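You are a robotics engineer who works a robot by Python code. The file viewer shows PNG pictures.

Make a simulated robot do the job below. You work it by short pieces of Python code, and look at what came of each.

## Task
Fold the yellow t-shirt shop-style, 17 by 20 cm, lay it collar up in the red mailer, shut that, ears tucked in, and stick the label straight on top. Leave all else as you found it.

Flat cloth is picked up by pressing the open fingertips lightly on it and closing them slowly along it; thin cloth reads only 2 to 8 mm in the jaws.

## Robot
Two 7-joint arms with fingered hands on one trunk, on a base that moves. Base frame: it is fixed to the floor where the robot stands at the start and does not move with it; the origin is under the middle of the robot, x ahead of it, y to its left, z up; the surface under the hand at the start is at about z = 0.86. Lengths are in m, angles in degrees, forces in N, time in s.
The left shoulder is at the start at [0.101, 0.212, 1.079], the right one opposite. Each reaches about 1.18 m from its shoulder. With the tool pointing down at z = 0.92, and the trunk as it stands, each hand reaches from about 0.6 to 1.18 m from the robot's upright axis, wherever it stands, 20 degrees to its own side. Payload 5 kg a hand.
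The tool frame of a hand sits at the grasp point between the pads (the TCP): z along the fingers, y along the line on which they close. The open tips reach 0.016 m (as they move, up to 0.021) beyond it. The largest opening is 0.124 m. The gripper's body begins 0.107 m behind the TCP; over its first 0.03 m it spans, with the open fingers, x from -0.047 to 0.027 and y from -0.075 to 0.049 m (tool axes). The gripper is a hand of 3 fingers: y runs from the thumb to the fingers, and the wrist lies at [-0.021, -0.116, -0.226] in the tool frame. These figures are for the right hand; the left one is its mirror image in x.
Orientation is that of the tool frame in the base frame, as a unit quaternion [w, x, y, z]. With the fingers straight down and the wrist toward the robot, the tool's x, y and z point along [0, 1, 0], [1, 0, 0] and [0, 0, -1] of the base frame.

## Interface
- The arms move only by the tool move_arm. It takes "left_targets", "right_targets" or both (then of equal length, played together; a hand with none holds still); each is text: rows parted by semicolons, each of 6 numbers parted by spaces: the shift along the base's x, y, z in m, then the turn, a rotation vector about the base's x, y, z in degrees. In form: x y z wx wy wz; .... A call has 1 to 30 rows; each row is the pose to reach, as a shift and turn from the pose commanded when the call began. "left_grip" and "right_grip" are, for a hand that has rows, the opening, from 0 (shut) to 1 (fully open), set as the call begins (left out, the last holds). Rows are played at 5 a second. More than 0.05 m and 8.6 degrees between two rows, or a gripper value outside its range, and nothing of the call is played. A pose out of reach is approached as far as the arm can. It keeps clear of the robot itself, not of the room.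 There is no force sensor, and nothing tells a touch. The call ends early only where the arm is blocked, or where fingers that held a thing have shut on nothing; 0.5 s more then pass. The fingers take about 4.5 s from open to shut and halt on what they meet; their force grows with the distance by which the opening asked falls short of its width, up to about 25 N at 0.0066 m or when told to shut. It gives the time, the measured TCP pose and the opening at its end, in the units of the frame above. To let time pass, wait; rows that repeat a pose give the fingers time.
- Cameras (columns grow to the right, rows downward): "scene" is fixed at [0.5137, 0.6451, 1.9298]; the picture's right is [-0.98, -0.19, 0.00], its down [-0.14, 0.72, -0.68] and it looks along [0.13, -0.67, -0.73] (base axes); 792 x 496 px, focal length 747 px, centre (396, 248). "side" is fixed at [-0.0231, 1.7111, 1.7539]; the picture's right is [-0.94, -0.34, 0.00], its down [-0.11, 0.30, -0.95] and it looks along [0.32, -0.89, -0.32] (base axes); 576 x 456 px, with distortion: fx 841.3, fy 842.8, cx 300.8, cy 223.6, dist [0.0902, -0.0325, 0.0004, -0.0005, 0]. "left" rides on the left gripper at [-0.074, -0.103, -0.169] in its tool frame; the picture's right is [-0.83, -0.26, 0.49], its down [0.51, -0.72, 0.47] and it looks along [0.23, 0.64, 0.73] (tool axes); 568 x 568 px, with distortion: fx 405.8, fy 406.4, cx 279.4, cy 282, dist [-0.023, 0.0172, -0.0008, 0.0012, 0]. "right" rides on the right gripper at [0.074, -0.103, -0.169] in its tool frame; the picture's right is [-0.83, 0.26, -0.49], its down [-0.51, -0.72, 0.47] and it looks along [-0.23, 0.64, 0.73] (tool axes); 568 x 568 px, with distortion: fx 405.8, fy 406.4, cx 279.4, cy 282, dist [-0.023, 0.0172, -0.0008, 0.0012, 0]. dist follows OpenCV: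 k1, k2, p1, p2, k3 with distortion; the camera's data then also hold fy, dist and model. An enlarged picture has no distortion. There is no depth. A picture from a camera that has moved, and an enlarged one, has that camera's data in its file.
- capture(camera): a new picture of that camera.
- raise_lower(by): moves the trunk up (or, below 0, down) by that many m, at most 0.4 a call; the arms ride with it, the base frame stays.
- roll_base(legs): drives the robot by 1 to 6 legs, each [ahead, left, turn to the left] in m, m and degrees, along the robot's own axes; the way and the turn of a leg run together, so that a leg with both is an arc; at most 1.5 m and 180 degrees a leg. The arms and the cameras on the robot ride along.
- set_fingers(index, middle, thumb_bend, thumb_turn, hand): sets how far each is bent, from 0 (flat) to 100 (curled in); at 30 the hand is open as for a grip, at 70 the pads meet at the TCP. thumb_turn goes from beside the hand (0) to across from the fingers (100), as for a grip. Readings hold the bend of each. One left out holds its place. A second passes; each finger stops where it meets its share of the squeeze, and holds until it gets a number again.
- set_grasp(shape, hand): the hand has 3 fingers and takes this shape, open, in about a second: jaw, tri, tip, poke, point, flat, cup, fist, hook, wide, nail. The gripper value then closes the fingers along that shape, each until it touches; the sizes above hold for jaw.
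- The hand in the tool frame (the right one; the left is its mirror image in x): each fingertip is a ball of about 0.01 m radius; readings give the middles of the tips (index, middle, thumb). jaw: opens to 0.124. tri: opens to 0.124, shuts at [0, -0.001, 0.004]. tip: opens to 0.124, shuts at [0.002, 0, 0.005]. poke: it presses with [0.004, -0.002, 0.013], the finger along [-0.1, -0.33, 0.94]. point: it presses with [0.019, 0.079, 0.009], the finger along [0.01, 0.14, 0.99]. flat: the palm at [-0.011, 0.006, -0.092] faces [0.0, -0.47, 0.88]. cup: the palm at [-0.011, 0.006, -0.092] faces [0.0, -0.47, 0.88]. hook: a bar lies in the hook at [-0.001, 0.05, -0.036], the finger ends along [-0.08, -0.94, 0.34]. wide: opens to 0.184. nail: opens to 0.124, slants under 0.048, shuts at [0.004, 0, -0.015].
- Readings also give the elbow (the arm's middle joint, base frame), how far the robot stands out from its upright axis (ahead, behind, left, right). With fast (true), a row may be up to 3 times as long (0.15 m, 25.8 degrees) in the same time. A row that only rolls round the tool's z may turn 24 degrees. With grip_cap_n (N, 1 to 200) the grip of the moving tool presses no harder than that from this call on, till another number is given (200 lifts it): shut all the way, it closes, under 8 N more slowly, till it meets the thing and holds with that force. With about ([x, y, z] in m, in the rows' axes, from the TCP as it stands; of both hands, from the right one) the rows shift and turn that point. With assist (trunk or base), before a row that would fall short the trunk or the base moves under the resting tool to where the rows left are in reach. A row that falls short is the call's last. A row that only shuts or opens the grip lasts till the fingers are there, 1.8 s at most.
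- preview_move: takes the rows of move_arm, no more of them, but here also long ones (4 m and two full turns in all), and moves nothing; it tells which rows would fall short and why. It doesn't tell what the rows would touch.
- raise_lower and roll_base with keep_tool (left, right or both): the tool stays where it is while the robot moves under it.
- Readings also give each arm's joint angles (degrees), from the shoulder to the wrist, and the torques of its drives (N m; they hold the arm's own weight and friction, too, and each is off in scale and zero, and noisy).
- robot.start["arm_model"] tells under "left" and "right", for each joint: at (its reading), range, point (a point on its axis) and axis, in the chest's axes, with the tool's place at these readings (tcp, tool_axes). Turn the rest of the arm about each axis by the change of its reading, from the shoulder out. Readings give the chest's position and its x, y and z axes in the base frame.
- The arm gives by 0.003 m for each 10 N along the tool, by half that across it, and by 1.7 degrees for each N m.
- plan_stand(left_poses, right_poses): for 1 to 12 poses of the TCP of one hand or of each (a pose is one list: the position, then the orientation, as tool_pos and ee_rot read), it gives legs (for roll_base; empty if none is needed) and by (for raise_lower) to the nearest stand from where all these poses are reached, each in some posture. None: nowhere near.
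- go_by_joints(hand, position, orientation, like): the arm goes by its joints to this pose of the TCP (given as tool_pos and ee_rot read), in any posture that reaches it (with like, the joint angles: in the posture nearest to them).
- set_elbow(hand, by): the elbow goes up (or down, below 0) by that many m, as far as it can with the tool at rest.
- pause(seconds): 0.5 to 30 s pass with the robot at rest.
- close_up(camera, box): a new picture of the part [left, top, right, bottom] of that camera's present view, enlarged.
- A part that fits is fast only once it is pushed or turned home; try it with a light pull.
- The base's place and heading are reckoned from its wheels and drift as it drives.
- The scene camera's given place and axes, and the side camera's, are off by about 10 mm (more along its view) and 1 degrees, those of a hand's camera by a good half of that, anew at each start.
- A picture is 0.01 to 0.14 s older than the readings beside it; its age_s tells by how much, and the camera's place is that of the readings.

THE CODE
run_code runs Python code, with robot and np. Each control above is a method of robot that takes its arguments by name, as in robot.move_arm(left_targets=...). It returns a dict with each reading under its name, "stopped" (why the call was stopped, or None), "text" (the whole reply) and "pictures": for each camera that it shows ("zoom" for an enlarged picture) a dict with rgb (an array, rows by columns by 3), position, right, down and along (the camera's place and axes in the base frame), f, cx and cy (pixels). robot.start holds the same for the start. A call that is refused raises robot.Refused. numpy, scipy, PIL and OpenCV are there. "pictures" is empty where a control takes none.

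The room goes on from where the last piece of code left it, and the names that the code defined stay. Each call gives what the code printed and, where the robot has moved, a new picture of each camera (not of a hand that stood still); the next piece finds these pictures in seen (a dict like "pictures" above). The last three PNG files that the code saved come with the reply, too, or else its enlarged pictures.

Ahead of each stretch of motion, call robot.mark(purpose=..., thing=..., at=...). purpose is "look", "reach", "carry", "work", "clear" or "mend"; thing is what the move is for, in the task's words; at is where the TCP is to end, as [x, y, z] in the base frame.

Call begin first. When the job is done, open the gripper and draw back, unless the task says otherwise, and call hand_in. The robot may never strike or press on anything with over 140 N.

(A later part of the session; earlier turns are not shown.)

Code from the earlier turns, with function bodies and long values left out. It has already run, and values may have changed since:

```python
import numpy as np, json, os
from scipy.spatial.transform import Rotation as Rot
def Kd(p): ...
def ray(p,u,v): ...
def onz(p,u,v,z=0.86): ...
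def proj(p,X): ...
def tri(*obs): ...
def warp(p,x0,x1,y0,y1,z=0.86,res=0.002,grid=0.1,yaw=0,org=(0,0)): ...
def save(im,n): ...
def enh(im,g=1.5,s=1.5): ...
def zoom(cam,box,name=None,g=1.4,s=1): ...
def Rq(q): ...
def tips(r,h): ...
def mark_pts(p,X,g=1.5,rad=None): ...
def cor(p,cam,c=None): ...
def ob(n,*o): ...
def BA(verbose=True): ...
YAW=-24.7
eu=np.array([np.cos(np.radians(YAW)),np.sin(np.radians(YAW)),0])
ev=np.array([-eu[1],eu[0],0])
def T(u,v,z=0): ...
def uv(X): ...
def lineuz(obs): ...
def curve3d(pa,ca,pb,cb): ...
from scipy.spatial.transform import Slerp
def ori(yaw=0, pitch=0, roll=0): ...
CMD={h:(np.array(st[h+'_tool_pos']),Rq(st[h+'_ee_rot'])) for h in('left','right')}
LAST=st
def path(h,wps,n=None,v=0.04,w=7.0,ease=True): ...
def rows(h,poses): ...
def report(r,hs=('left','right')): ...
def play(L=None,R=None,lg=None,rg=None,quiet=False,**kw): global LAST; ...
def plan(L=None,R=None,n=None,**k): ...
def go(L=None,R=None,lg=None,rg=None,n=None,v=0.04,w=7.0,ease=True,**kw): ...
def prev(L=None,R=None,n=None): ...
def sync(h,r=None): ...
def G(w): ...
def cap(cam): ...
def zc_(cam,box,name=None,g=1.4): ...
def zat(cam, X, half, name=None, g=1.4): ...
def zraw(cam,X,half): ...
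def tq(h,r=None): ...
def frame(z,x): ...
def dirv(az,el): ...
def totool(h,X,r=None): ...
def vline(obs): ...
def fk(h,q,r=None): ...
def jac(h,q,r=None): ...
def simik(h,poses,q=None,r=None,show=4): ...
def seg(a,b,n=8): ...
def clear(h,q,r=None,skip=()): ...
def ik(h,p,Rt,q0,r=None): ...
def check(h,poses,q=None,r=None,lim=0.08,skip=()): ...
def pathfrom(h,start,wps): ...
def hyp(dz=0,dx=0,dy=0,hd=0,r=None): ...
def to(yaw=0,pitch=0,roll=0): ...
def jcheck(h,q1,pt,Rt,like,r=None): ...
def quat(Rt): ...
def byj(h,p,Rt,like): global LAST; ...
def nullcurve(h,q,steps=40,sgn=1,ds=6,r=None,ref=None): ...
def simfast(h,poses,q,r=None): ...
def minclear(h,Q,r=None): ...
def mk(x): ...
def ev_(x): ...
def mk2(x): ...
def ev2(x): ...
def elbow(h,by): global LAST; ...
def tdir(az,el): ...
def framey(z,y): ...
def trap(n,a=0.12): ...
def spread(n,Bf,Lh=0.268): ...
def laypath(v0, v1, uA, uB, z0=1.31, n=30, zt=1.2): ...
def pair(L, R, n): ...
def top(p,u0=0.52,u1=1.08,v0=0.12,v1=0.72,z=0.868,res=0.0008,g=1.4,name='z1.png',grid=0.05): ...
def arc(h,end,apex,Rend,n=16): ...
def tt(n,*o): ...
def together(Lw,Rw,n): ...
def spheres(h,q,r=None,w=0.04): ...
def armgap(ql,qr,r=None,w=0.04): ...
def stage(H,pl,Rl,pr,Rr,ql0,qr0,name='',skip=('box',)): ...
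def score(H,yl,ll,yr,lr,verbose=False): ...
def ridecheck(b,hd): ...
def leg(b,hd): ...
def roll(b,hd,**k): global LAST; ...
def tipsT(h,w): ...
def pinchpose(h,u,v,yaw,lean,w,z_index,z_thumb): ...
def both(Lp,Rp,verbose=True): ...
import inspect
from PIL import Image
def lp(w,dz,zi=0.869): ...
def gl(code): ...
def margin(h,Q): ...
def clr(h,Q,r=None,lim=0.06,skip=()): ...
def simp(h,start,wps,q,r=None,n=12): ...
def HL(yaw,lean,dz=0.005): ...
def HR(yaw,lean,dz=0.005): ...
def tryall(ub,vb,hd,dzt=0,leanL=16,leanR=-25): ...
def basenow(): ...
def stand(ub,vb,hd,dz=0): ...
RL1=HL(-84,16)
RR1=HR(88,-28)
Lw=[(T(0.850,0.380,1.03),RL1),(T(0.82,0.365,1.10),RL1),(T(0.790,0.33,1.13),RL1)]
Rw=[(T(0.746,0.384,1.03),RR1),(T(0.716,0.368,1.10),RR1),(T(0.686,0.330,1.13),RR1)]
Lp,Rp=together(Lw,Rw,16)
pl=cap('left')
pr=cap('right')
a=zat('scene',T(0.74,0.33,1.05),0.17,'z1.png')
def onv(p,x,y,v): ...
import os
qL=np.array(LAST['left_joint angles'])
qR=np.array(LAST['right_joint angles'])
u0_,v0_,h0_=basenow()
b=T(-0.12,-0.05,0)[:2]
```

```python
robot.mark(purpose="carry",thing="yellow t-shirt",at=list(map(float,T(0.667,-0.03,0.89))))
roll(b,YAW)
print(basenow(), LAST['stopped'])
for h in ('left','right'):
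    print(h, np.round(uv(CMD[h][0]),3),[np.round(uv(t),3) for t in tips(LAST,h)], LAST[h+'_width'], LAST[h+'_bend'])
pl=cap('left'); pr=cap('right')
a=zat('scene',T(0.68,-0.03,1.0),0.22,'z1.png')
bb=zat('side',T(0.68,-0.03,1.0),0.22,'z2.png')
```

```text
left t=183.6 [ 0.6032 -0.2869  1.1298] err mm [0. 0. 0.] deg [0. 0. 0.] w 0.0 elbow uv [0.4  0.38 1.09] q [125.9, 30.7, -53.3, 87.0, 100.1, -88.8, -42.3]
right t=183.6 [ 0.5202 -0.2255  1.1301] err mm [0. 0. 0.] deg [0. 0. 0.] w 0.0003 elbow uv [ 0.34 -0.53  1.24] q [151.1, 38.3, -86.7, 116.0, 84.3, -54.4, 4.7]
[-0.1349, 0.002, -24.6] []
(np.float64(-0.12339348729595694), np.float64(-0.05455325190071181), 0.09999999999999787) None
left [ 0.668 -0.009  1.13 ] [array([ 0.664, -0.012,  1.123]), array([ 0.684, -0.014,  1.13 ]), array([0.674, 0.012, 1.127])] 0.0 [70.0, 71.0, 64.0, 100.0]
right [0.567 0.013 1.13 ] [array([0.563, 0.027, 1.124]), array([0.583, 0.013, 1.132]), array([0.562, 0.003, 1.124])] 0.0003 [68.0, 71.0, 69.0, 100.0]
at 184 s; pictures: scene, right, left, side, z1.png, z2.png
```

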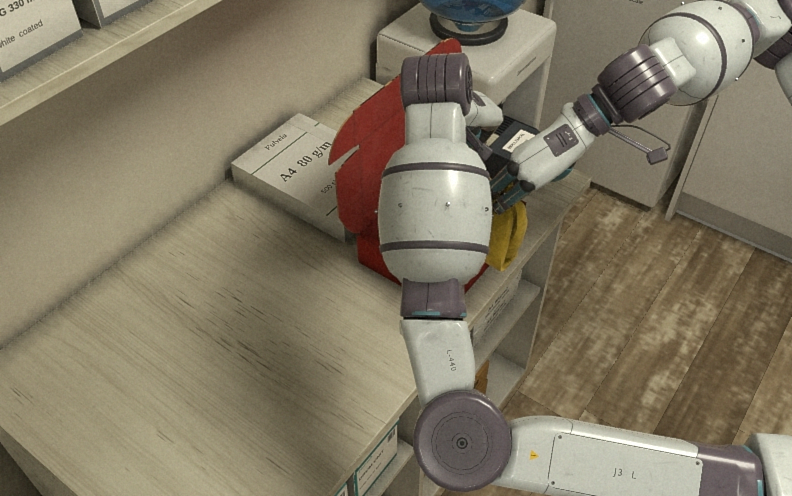

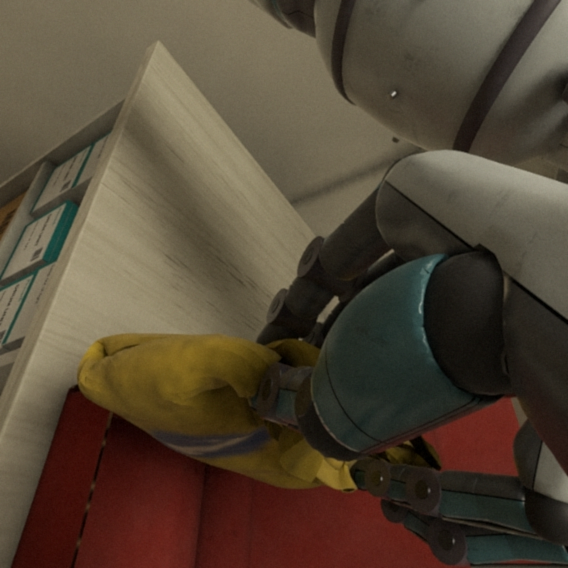

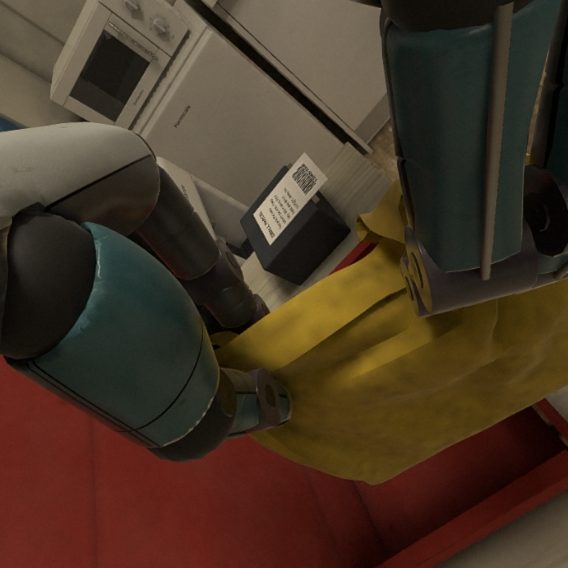

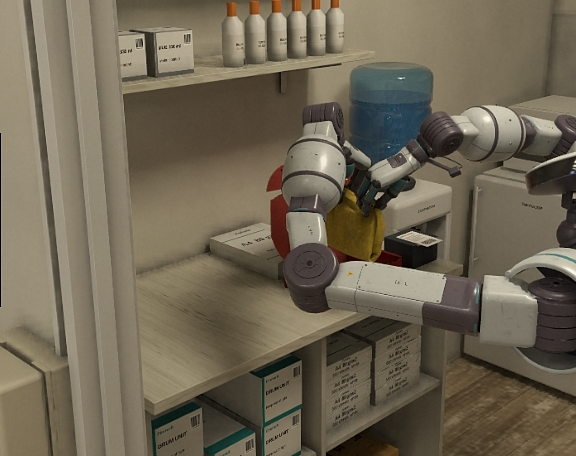

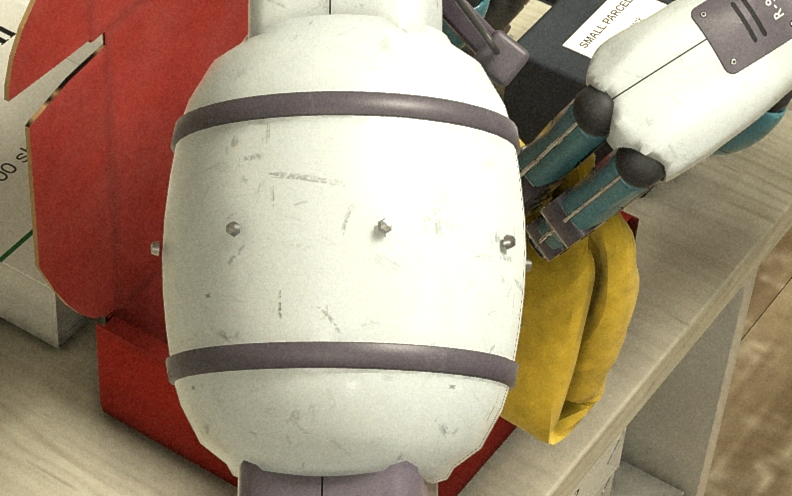

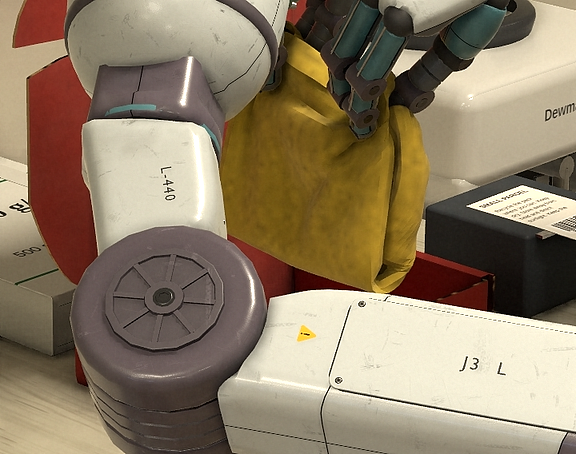

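```python
import cv2
def wire(p,segs,name,scale=2,g=1.6,col=(0,255,0)):
    im=(255*(p['rgb']/255.)**(1/g)).astype(np.uint8)
    im=cv2.resize(im,None,fx=scale,fy=scale,interpolation=cv2.INTER_CUBIC)
    for A,B in segs:
        for s in np.linspace(0,1,14):
            X=A+(B-A)*s
            if np.dot(X-p['position'],p['along'])<0.03: continue
            x,y=np.ravel(proj(p,X))[:2]
            if abs(x)<2000 and abs(y)<2000: cv2.circle(im,(int(round((x+.5)*scale)),int(round((y+.5)*scale))),2,col,-1)
    Image.fromarray(im).save(name)
def rect(u0,u1,v0,v1,z): 
    c=[T(u0,v0,z),T(u1,v0,z),T(u1,v1,z),T(u0,v1,z)]; return [(c[i],c[(i+1)%4]) for i in range(4)]
BOXW=rect(0.611,0.817,-0.196,0.068,0.936)+rect(0.615,0.813,-0.183,0.056,0.864)+[(T(0.611,v,0.861),T(0.611,v,0.936)) for v in(-0.196,0.068)]+[(T(0.611,-0.196,0.861),T(0.611,0.068,0.861))]
LABW=rect(0.617,0.732,-0.385,-0.309,0.9345)
wire(pl,BOXW+LABW,'z1.png'); wire(pr,BOXW+LABW,'z2.png')
```

```text
at 184 s; pictures: z1.png, z2.png
```

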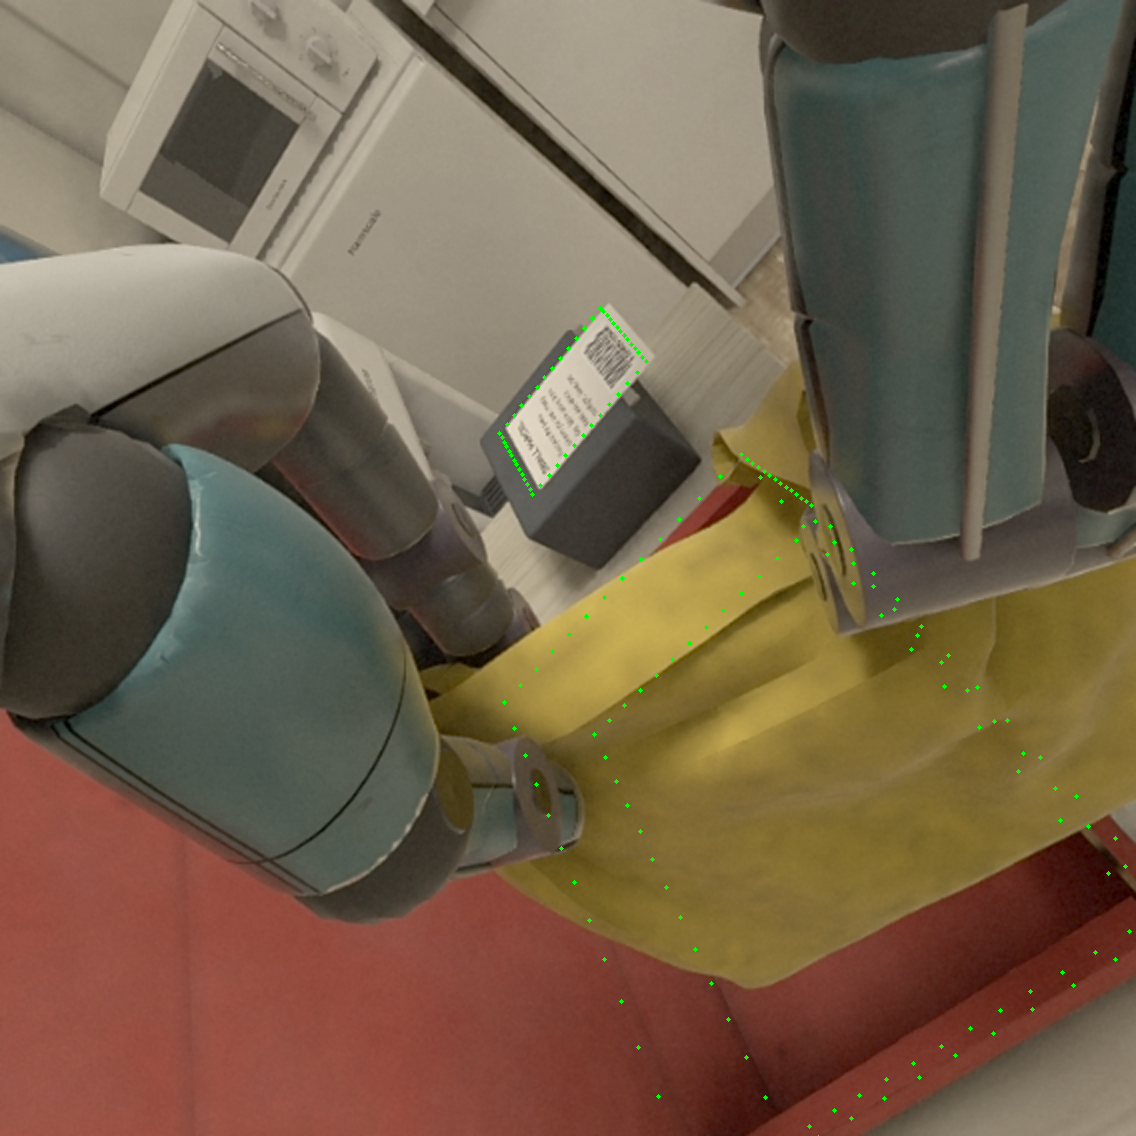

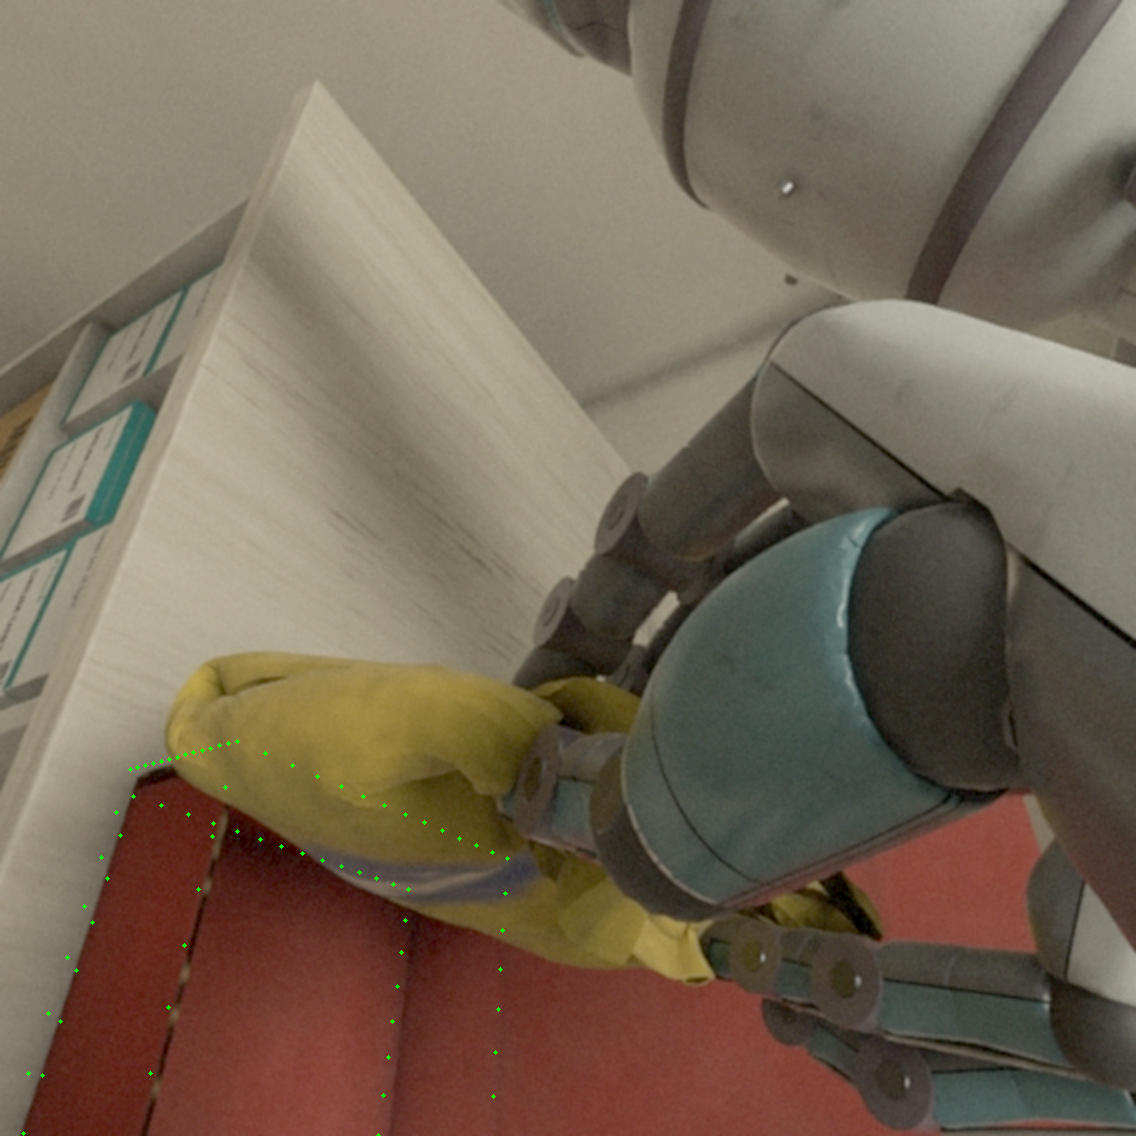

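```python
def handpts(h,w=0.0):
    # (point in tool frame, radius); right hand, mirrored in x for the left
    o=w/2; P_=[]
    def chain(pts,rs,n=3):
        for i in range(len(pts)-1):
            for s in np.linspace(0,1,n+1): P_.append((np.array(pts[i])*(1-s)+np.array(pts[i+1])*s,rs[i]*(1-s)+rs[i+1]*s))
    for x0,x1 in((0.009,0.014),(-0.016,-0.020)):
        chain([(x0,0.008+o,0.005),(x0,0.027+o*0.8,-0.018),(x1,0.043+o*0.55,-0.045),(x1,0.035,-0.10)],[0.010,0.014,0.016,0.017])
    chain([(0,-0.011-o,0.004),(0,-0.030-o*0.8,-0.018),(0,-0.042-o*0.55,-0.048),(0,-0.045,-0.085),(-0.005,-0.045,-0.115)],[0.010,0.014,0.019,0.027,0.03])
    chain([(-0.008,0.012,-0.118),(-0.015,-0.04,-0.16),(-0.02,-0.08,-0.195)],[0.037,0.04,0.04])
    chain([(0.02,-0.09,-0.20),(0.074,-0.103,-0.169)],[0.008,0.018])
    X=np.array([p for p,_ in P_]);r=np.array([r for _,r in P_])
    if h=='left': X[:,0]*=-1
    return X,r
WALLS={'front':([0.611,-0.196,0.86],[0.615,0.068,0.937]),'back':([0.813,-0.196,0.86],[0.817,0.068,0.937]),'lw':([0.611,0.056,0.86],[0.817,0.068,0.937]),'rw':([0.611,-0.196,0.86],[0.817,-0.183,0.937]),'lid':([0.813,-0.244,0.937],[0.817,0.13,1.216])}
def UV(X): 
    X=np.atleast_2d(X); return np.c_[X@eu,X@ev,X[:,2]]
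def handclr(h,poses,w=0.0,obs=None):
    obs=obs or WALLS; X,r=handpts(h,w); out={}
    for p,R_ in poses:
        W=UV(p+R_.apply(X))
        for k,(lo,hi) in obs.items():
            d=np.linalg.norm(np.maximum(0,np.maximum(np.array(lo)-W,W-np.array(hi))),axis=1)-r
            out[k]=min(out.get(k,9),round(float(d.min()),3))
    return {k:v for k,v in out.items() if v<0.04}
def handgap(pl_,pr_,wl=0,wr=0):
    A,ra=handpts('left',wl);B,rb=handpts('right',wr)
    A=pl_[0]+pl_[1].apply(A);B=pr_[0]+pr_[1].apply(B)
    return round(float((np.linalg.norm(A[:,None]-B[None],axis=2)-ra[:,None]-rb[None]).min()),3)
# check the hand model on the pictures
def drawhand(p,h,name,w=0,scale=1):
    im=(255*(p['rgb']/255.)**(1/1.4)).astype(np.uint8).copy(); X,r=handpts(h,w); P_,R_=CMD[h]
    for x,rr in zip(P_+R_.apply(X),r):
        d=np.dot(x-p['position'],p['along'])
        if d<0.04: continue
        px,py=np.ravel(proj(p,x))[:2]; cv2.circle(im,(int(px),int(py)),int(p['f']*rr/d),(0,255,0),1)
    Image.fromarray(im).save(name)
s1=zat('scene',CMD['right'][0]+[0,-0.03,0.07],0.14); drawhand(s1,'right','z1.png')
s2=zat('side',CMD['right'][0]+[0,-0.03,0.07],0.14); drawhand(s2,'right','z2.png')
qL=np.array(LAST['left_joint angles']);qR=np.array(LAST['right_joint angles'])
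for ll,lr in((16,-15),(12,-15),(12,-18),(10,-12)):
    RLa,RRa=HL(-86,ll,-0.015),HR(86,lr,-0.012);RLb,RRb=HL(-86,ll,-0.002),HR(86,lr,0.002)
    Lw=[(T(0.765,-0.16,1.10),RLa),(T(0.7695,-0.185,0.995),RLa),(T(0.7695,-0.07,0.965),RLa),(T(0.7695,-0.025,0.888),RLb)]
    Rw=[(T(0.6615,-0.154,1.10),RRa),(T(0.666,-0.179,0.995),RRa),(T(0.666,-0.064,0.965),RRa),(T(0.666,-0.019,0.888),RRb)]
    QL,e1=simp('left',CMD['left'],Lw,qL,None,6);QR,e2=simp('right',CMD['right'],Rw,qR,None,6)
    print(ll,lr,np.round(QL[-1]),np.round(QR[-1]),margin('left',QL),margin('right',QR),clr('left',QL,skip=('box','table')),clr('right',QR,skip=('box','table')),min(armgap(a,b) for a,b in zip(QL[::2],QR[::2])))
    print('   ',handclr('left',Lw,0.03),handclr('right',Rw,0.03),[handgap(a,b) for a,b in zip(Lw,Rw)])
```

```text
16 -15 [109.  30. -58.  82.  88. -68. -47.] [130.  37. -91.  99.  99. -46. -30.] (29, 'J6') (20, 'J1') {'lid': (0.013, 'tip'), 'lid2': (0.013, 'tip')} {} (0.026, 'hand', 'hand')
    {'back': 0.015, 'lw': 0.008, 'lid': 0.015} {'front': 0.009, 'lw': 0.01} [0.021, 0.021, 0.021, 0.024]
12 -15 [110.  29. -58.  78.  91. -71. -48.] [130.  37. -91.  99.  99. -46. -30.] (29, 'J6') (20, 'J1') {'lid': (0.011, 'finger'), 'lid2': (0.011, 'finger')} {} (0.036, 'hand', 'hand')
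    {'back': 0.014, 'lw': 0.008, 'lid': 0.014} {'front': 0.009, 'lw': 0.01} [0.03, 0.03, 0.03, 0.034]
12 -18 [110.  29. -58.  78.  91. -71. -48.] [130.  38. -92. 102.  95. -44. -29.] (29, 'J6') (20, 'J1') {'lid': (0.011, 'finger'), 'lid2': (0.011, 'finger')} {} (0.042, 'hand', 'hand')
    {'back': 0.014, 'lw': 0.008, 'lid': 0.014} {'front': 0.005, 'lw': 0.01} [0.035, 0.035, 0.035, 0.036]
10 -12 [110.  28. -58.  77.  92. -73. -48.] [129.  37. -91.  97. 102. -49. -32.] (29, 'J6') (20, 'J1') {'lid': (0.007, 'fore'), 'lid2': (0.008, 'fore')} {} (0.035, 'hand', 'hand')
    {'back': 0.012, 'lw': 0.008, 'lid': 0.012} {'front': 0.013, 'lw': 0.01} [0.029, 0.029, 0.029, 0.032]
at 185 s; pictures: z1.png, z2.png
```

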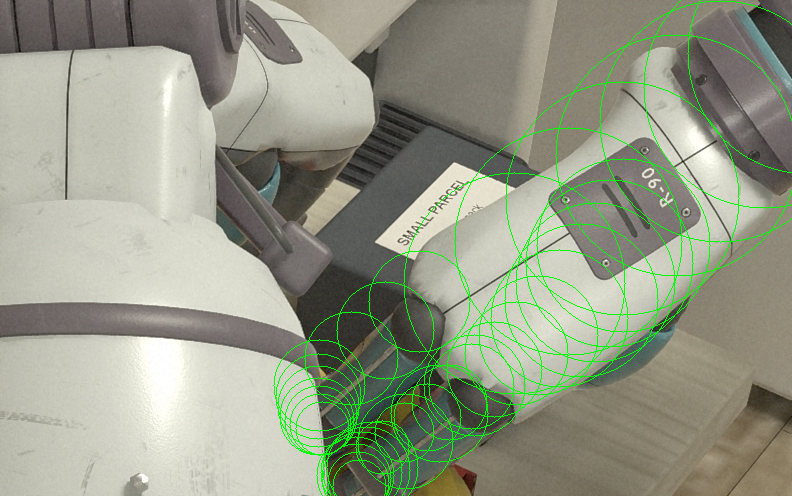

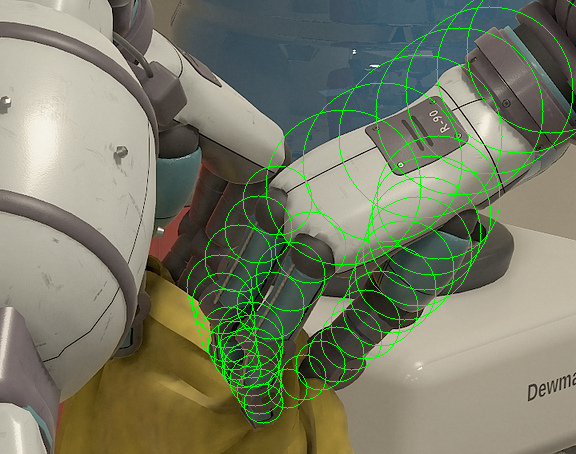

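```python
RLa,RRa=HL(-86,13,-0.015),HR(86,-15,-0.012);RLb,RRb=HL(-86,13,-0.002),HR(86,-15,0.002)
Lw=[(T(0.760,-0.125,1.115),RLa),(T(0.7685,-0.158,1.075),RLa),(T(0.7685,-0.163,1.04),RLa)]
Rw=[(T(0.657,-0.115,1.115),RRa),(T(0.665,-0.152,1.075),RRa),(T(0.665,-0.157,1.04),RRa)]
Lp,Rp=together(Lw,Rw,18)
print(min(np.linalg.norm(a[0]-b[0]) for a,b in zip(Lp,Rp)),max(np.linalg.norm(a[0]-b[0]) for a,b in zip(Lp,Rp)),handclr('left',Lp),handclr('right',Rp),min(handgap(a,b) for a,b in zip(Lp,Rp)))
SKIP=(1,)
both(Lp,Rp)
```

```text
0.10312847659886958 0.10378751421654665 {'lid': 0.017} {} 0.027
left q [118.  18. -55.  74.  92. -69. -39.] err 0.000 margin 26 (J6) {'lid': (0.013, 'finger'), 'lid2': (0.013, 'finger')}
right q [142.  44. -88.  96. 109. -68. -39.] err 0.000 margin 19 (J1) {}
gap (0.033, 'hand', 'hand') clear 0.013 every row is in reach
at 185 s; pictures: scene, side
```

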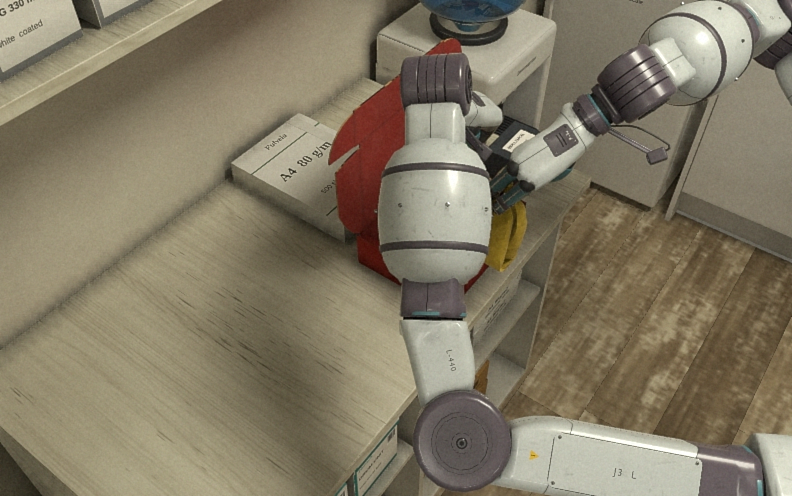

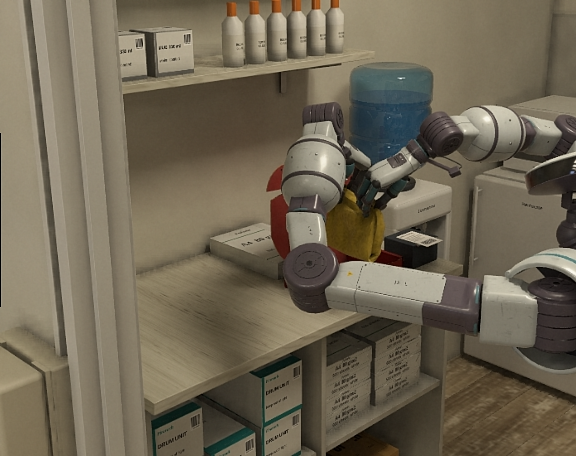

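```python
Lp,Rp=together(Lw[:2],Rw[:2],15)
play(Lp,Rp)
pl=cap('left'); pr=cap('right')
a=zat('scene',T(0.70,-0.10,0.98),0.2,'z1.png')
bb=zat('side',T(0.70,-0.10,0.98),0.2,'z2.png')
wire(pr,BOXW,'z3.png')
```

```text
left t=188.6 [ 0.6313 -0.4649  1.0748] err mm [-0.9 -0.2 -0.2] deg [-0.2 -0.2  0. ] w 0.0 elbow uv [0.44 0.27 1.05] q [120.5, 17.2, -54.1, 72.5, 92.8, -70.8, -38.5]
right t=188.6 [ 0.5397 -0.4166  1.0746] err mm [-0.9 -0.6 -0.4] deg [ 0.2 -0.2 -0.1] w 0.0003 elbow uv [ 0.34 -0.56  1.19] q [143.7, 43.0, -86.2, 94.0, 110.2, -70.9, -38.3]
at 189 s; pictures: scene, right, left, side, z1.png, z2.png, z3.png
```

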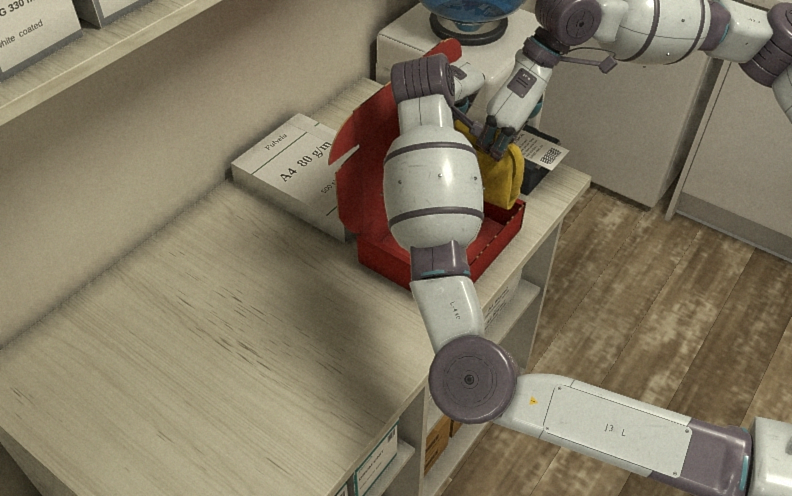

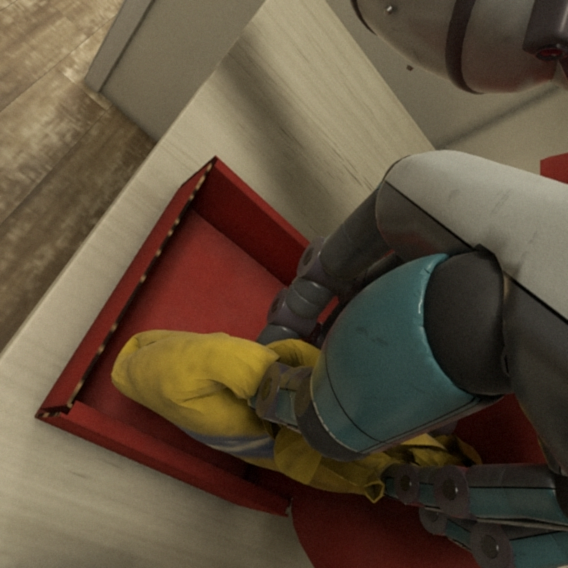

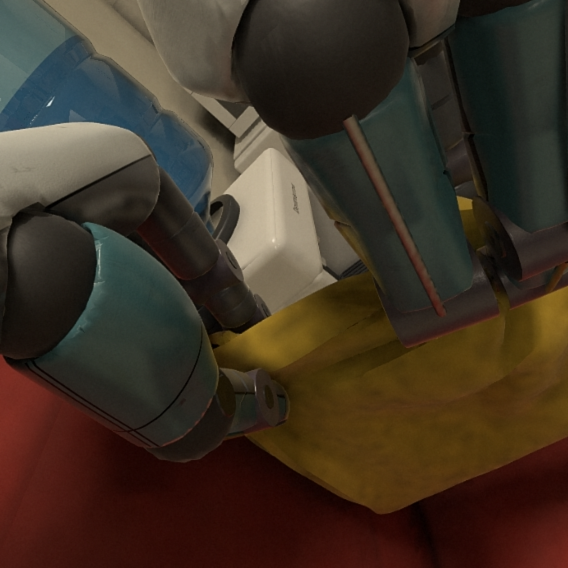

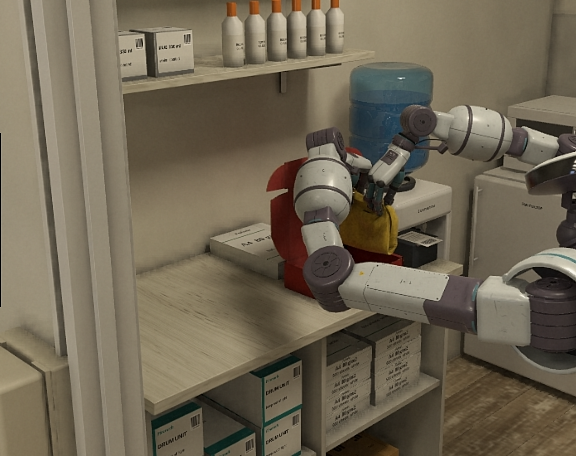

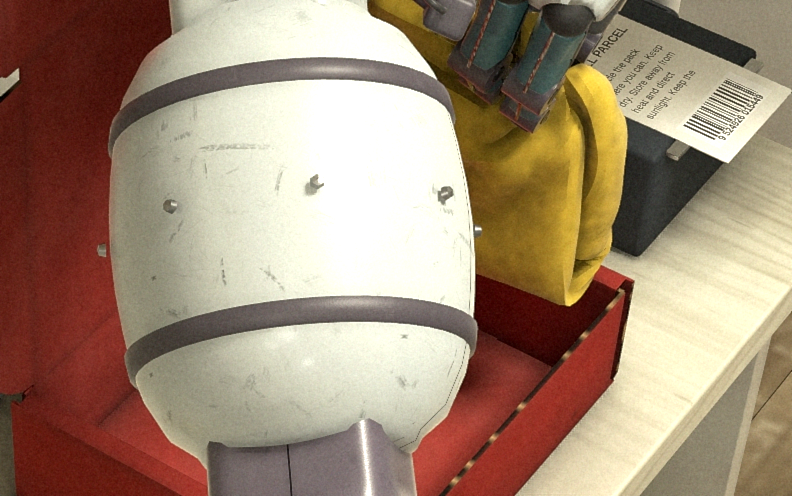

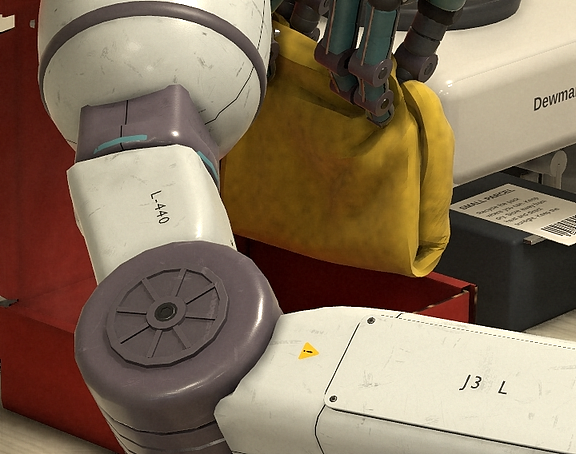

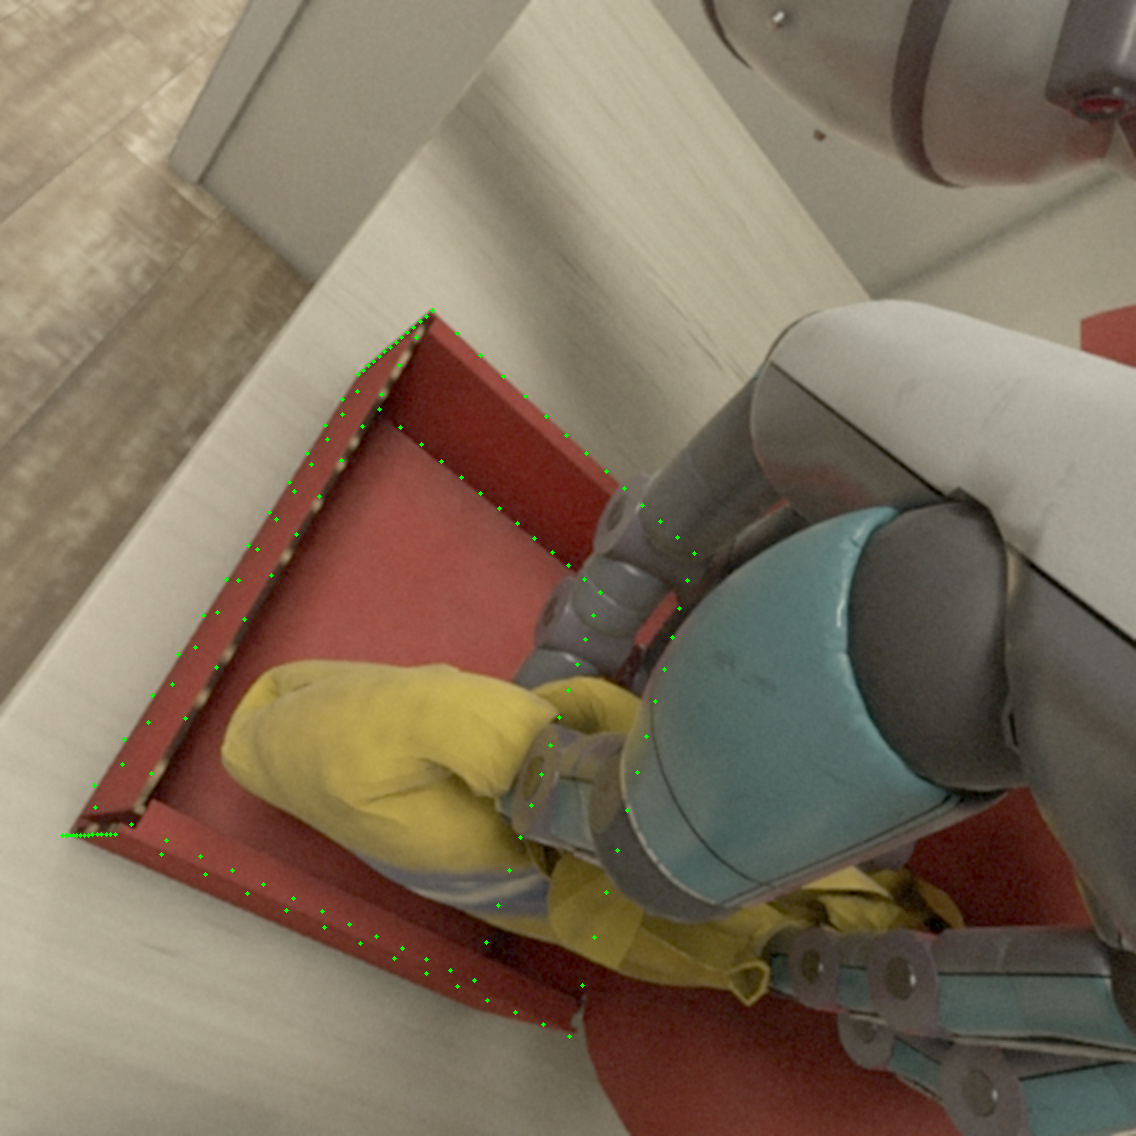

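```python
tt('near bottom',(a,568,305),(bb,419,277))
tt('near bottom inner',(a,577,262),(bb,420,250))
tt('near edge mid',(a,627,140),(bb,454,150))
tt('box FR top corner',(a,634,281),(bb,477,288),(pr,132/2,823/2))
for v in (-0.16,-0.15,-0.14,-0.13): print(v,'far bottom',np.round(onv(pl,383,514,v),3),'side bottom',np.round(onv(bb,232,232,v),3),'right cam', np.round(onv(pr,111,380,v),3))
```

```text
near bottom [ 0.6216 -0.1429  0.9527] [0.0008, 0.0008]
near bottom inner [ 0.628  -0.1548  0.9688] [0.0017, 0.0017]
near edge mid [ 0.6216 -0.1796  1.0368] [0.0007, 0.0007]
box FR top corner [ 0.6114 -0.1931  0.9357] [0.0014, 0.0024, 0.0032]
-0.16 far bottom [ 0.84  -0.16   0.872] side bottom [ 0.81  -0.16   0.935] right cam [ 0.632 -0.16   0.927]
-0.15 far bottom [ 0.824 -0.15   0.897] side bottom [ 0.801 -0.15   0.94 ] right cam [ 0.645 -0.15   0.882]
-0.14 far bottom [ 0.808 -0.14   0.923] side bottom [ 0.792 -0.14   0.945] right cam [ 0.658 -0.14   0.838]
-0.13 far bottom [ 0.793 -0.13   0.948] side bottom [ 0.783 -0.13   0.949] right cam [ 0.67  -0.13   0.793]
at 189 s; pictures: none, as the robot has not moved
```

```python
zc_('right',[170,300,490,568],'z1.png',g=1.6)
zat('scene',T(0.69,-0.16,1.07),0.08,'z2.png',g=1.3)
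zat('side',T(0.70,-0.16,1.07),0.08,'z3.png',g=1.3)
```

```text
at 192 s; pictures: z1.png, z2.png, z3.png
```

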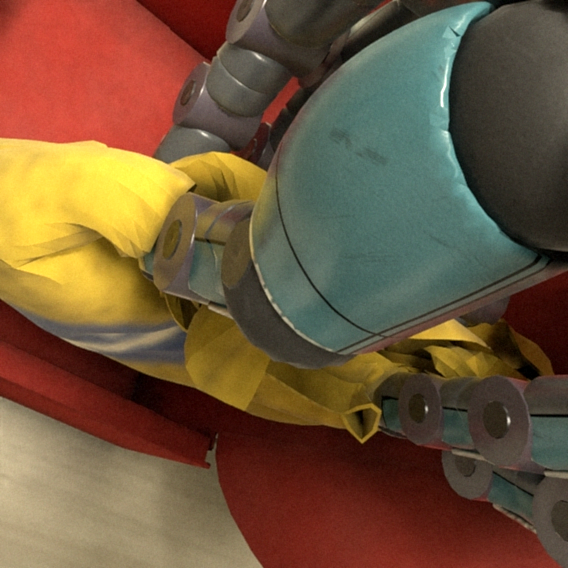

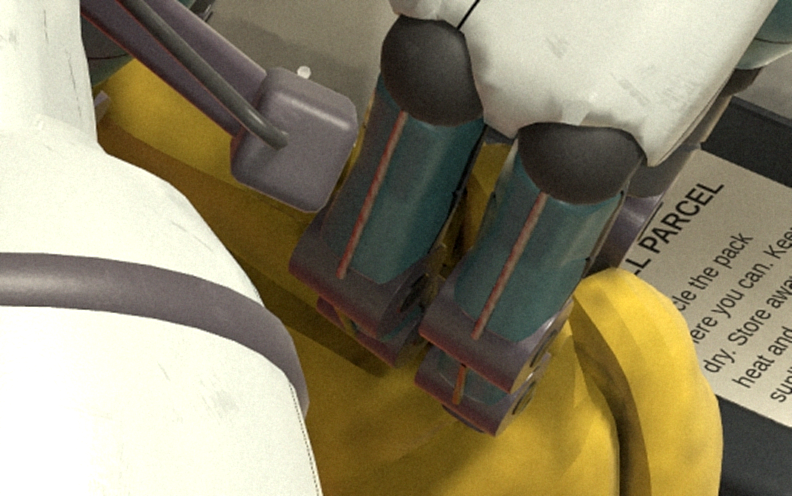

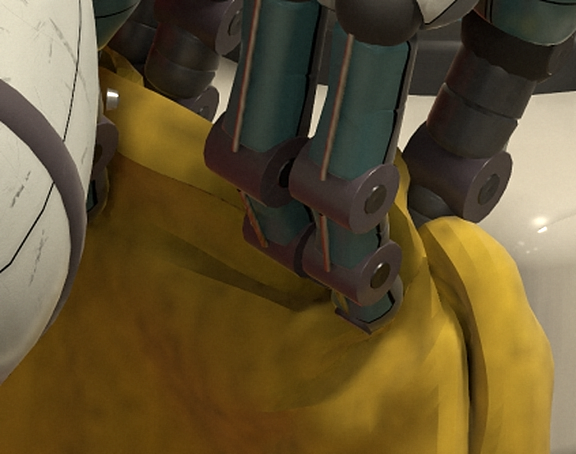

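```python
def mid(Ra,Rb,s): return Slerp([0,1],Rot.concatenate([Ra,Rb]))(s)
uL,uR=0.7730,0.6700
prof=[(-0.158,1.035,0.0,0.014),(-0.164,0.995,0.0,0.014),(-0.150,0.984,0.05,0.012),(-0.110,0.975,0.25,0.010),(-0.078,0.955,0.5,0.008),(-0.058,0.930,0.75,0.006)]
Lw=[(T(uL,v-sk,z),mid(RLa,RLb,s)) for v,z,s,sk in prof]
Rw=[(T(uR,v,z),mid(RRa,RRb,s)) for v,z,s,sk in prof]
Lp,Rp=together(Lw,Rw,24)
print(handclr('left',Lp),handclr('right',Rp),min(handgap(a,b) for a,b in zip(Lp,Rp)))
both(Lp,Rp)
play(Lp,Rp)
pl=cap('left'); pr=cap('right')
a=zat('scene',T(0.70,-0.08,0.92),0.17,'z1.png')
zc_('left',[0,0,568,568],'z2.png',g=1.5)
wire(pr,BOXW,'z3.png',g=1.4)
```

```text
{'back': 0.013, 'rw': 0.034, 'lid': 0.012} {'front': 0.029, 'rw': 0.039} 0.027
left q [112.  26. -57.  78.  91. -71. -45.] err 0.000 margin 39 (J2) {'lid': (0.008, 'finger'), 'box': (-0.01, 'tip'), 'lid2': (0.008, 'finger')}
right q [132.  40. -89.  99. 102. -53. -33.] err 0.000 margin 26 (J1) {'box': (-0.01, 'tip')}
gap (0.033, 'hand', 'hand') clear 0.008 every row is in reach
left t=199.9 [ 0.6749 -0.3814  0.9304] err mm [-0.6 -0.2  0.4] deg [-0.2  0.1  0. ] w 0.0 elbow uv [0.41 0.34 0.98] q [112.1, 25.7, -57.3, 77.7, 90.9, -70.6, -45.0]
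right t=199.9 [ 0.5836 -0.333   0.9305] err mm [-0.9 -0.3  0.5] deg [-0.3  0.1 -0.2] w 0.0003 elbow uv [ 0.37 -0.54  1.12] q [132.6, 39.7, -89.4, 99.0, 101.6, -52.8, -32.9]
at 200 s; pictures: scene, right, left, side, z1.png, z2.png, z3.png
```

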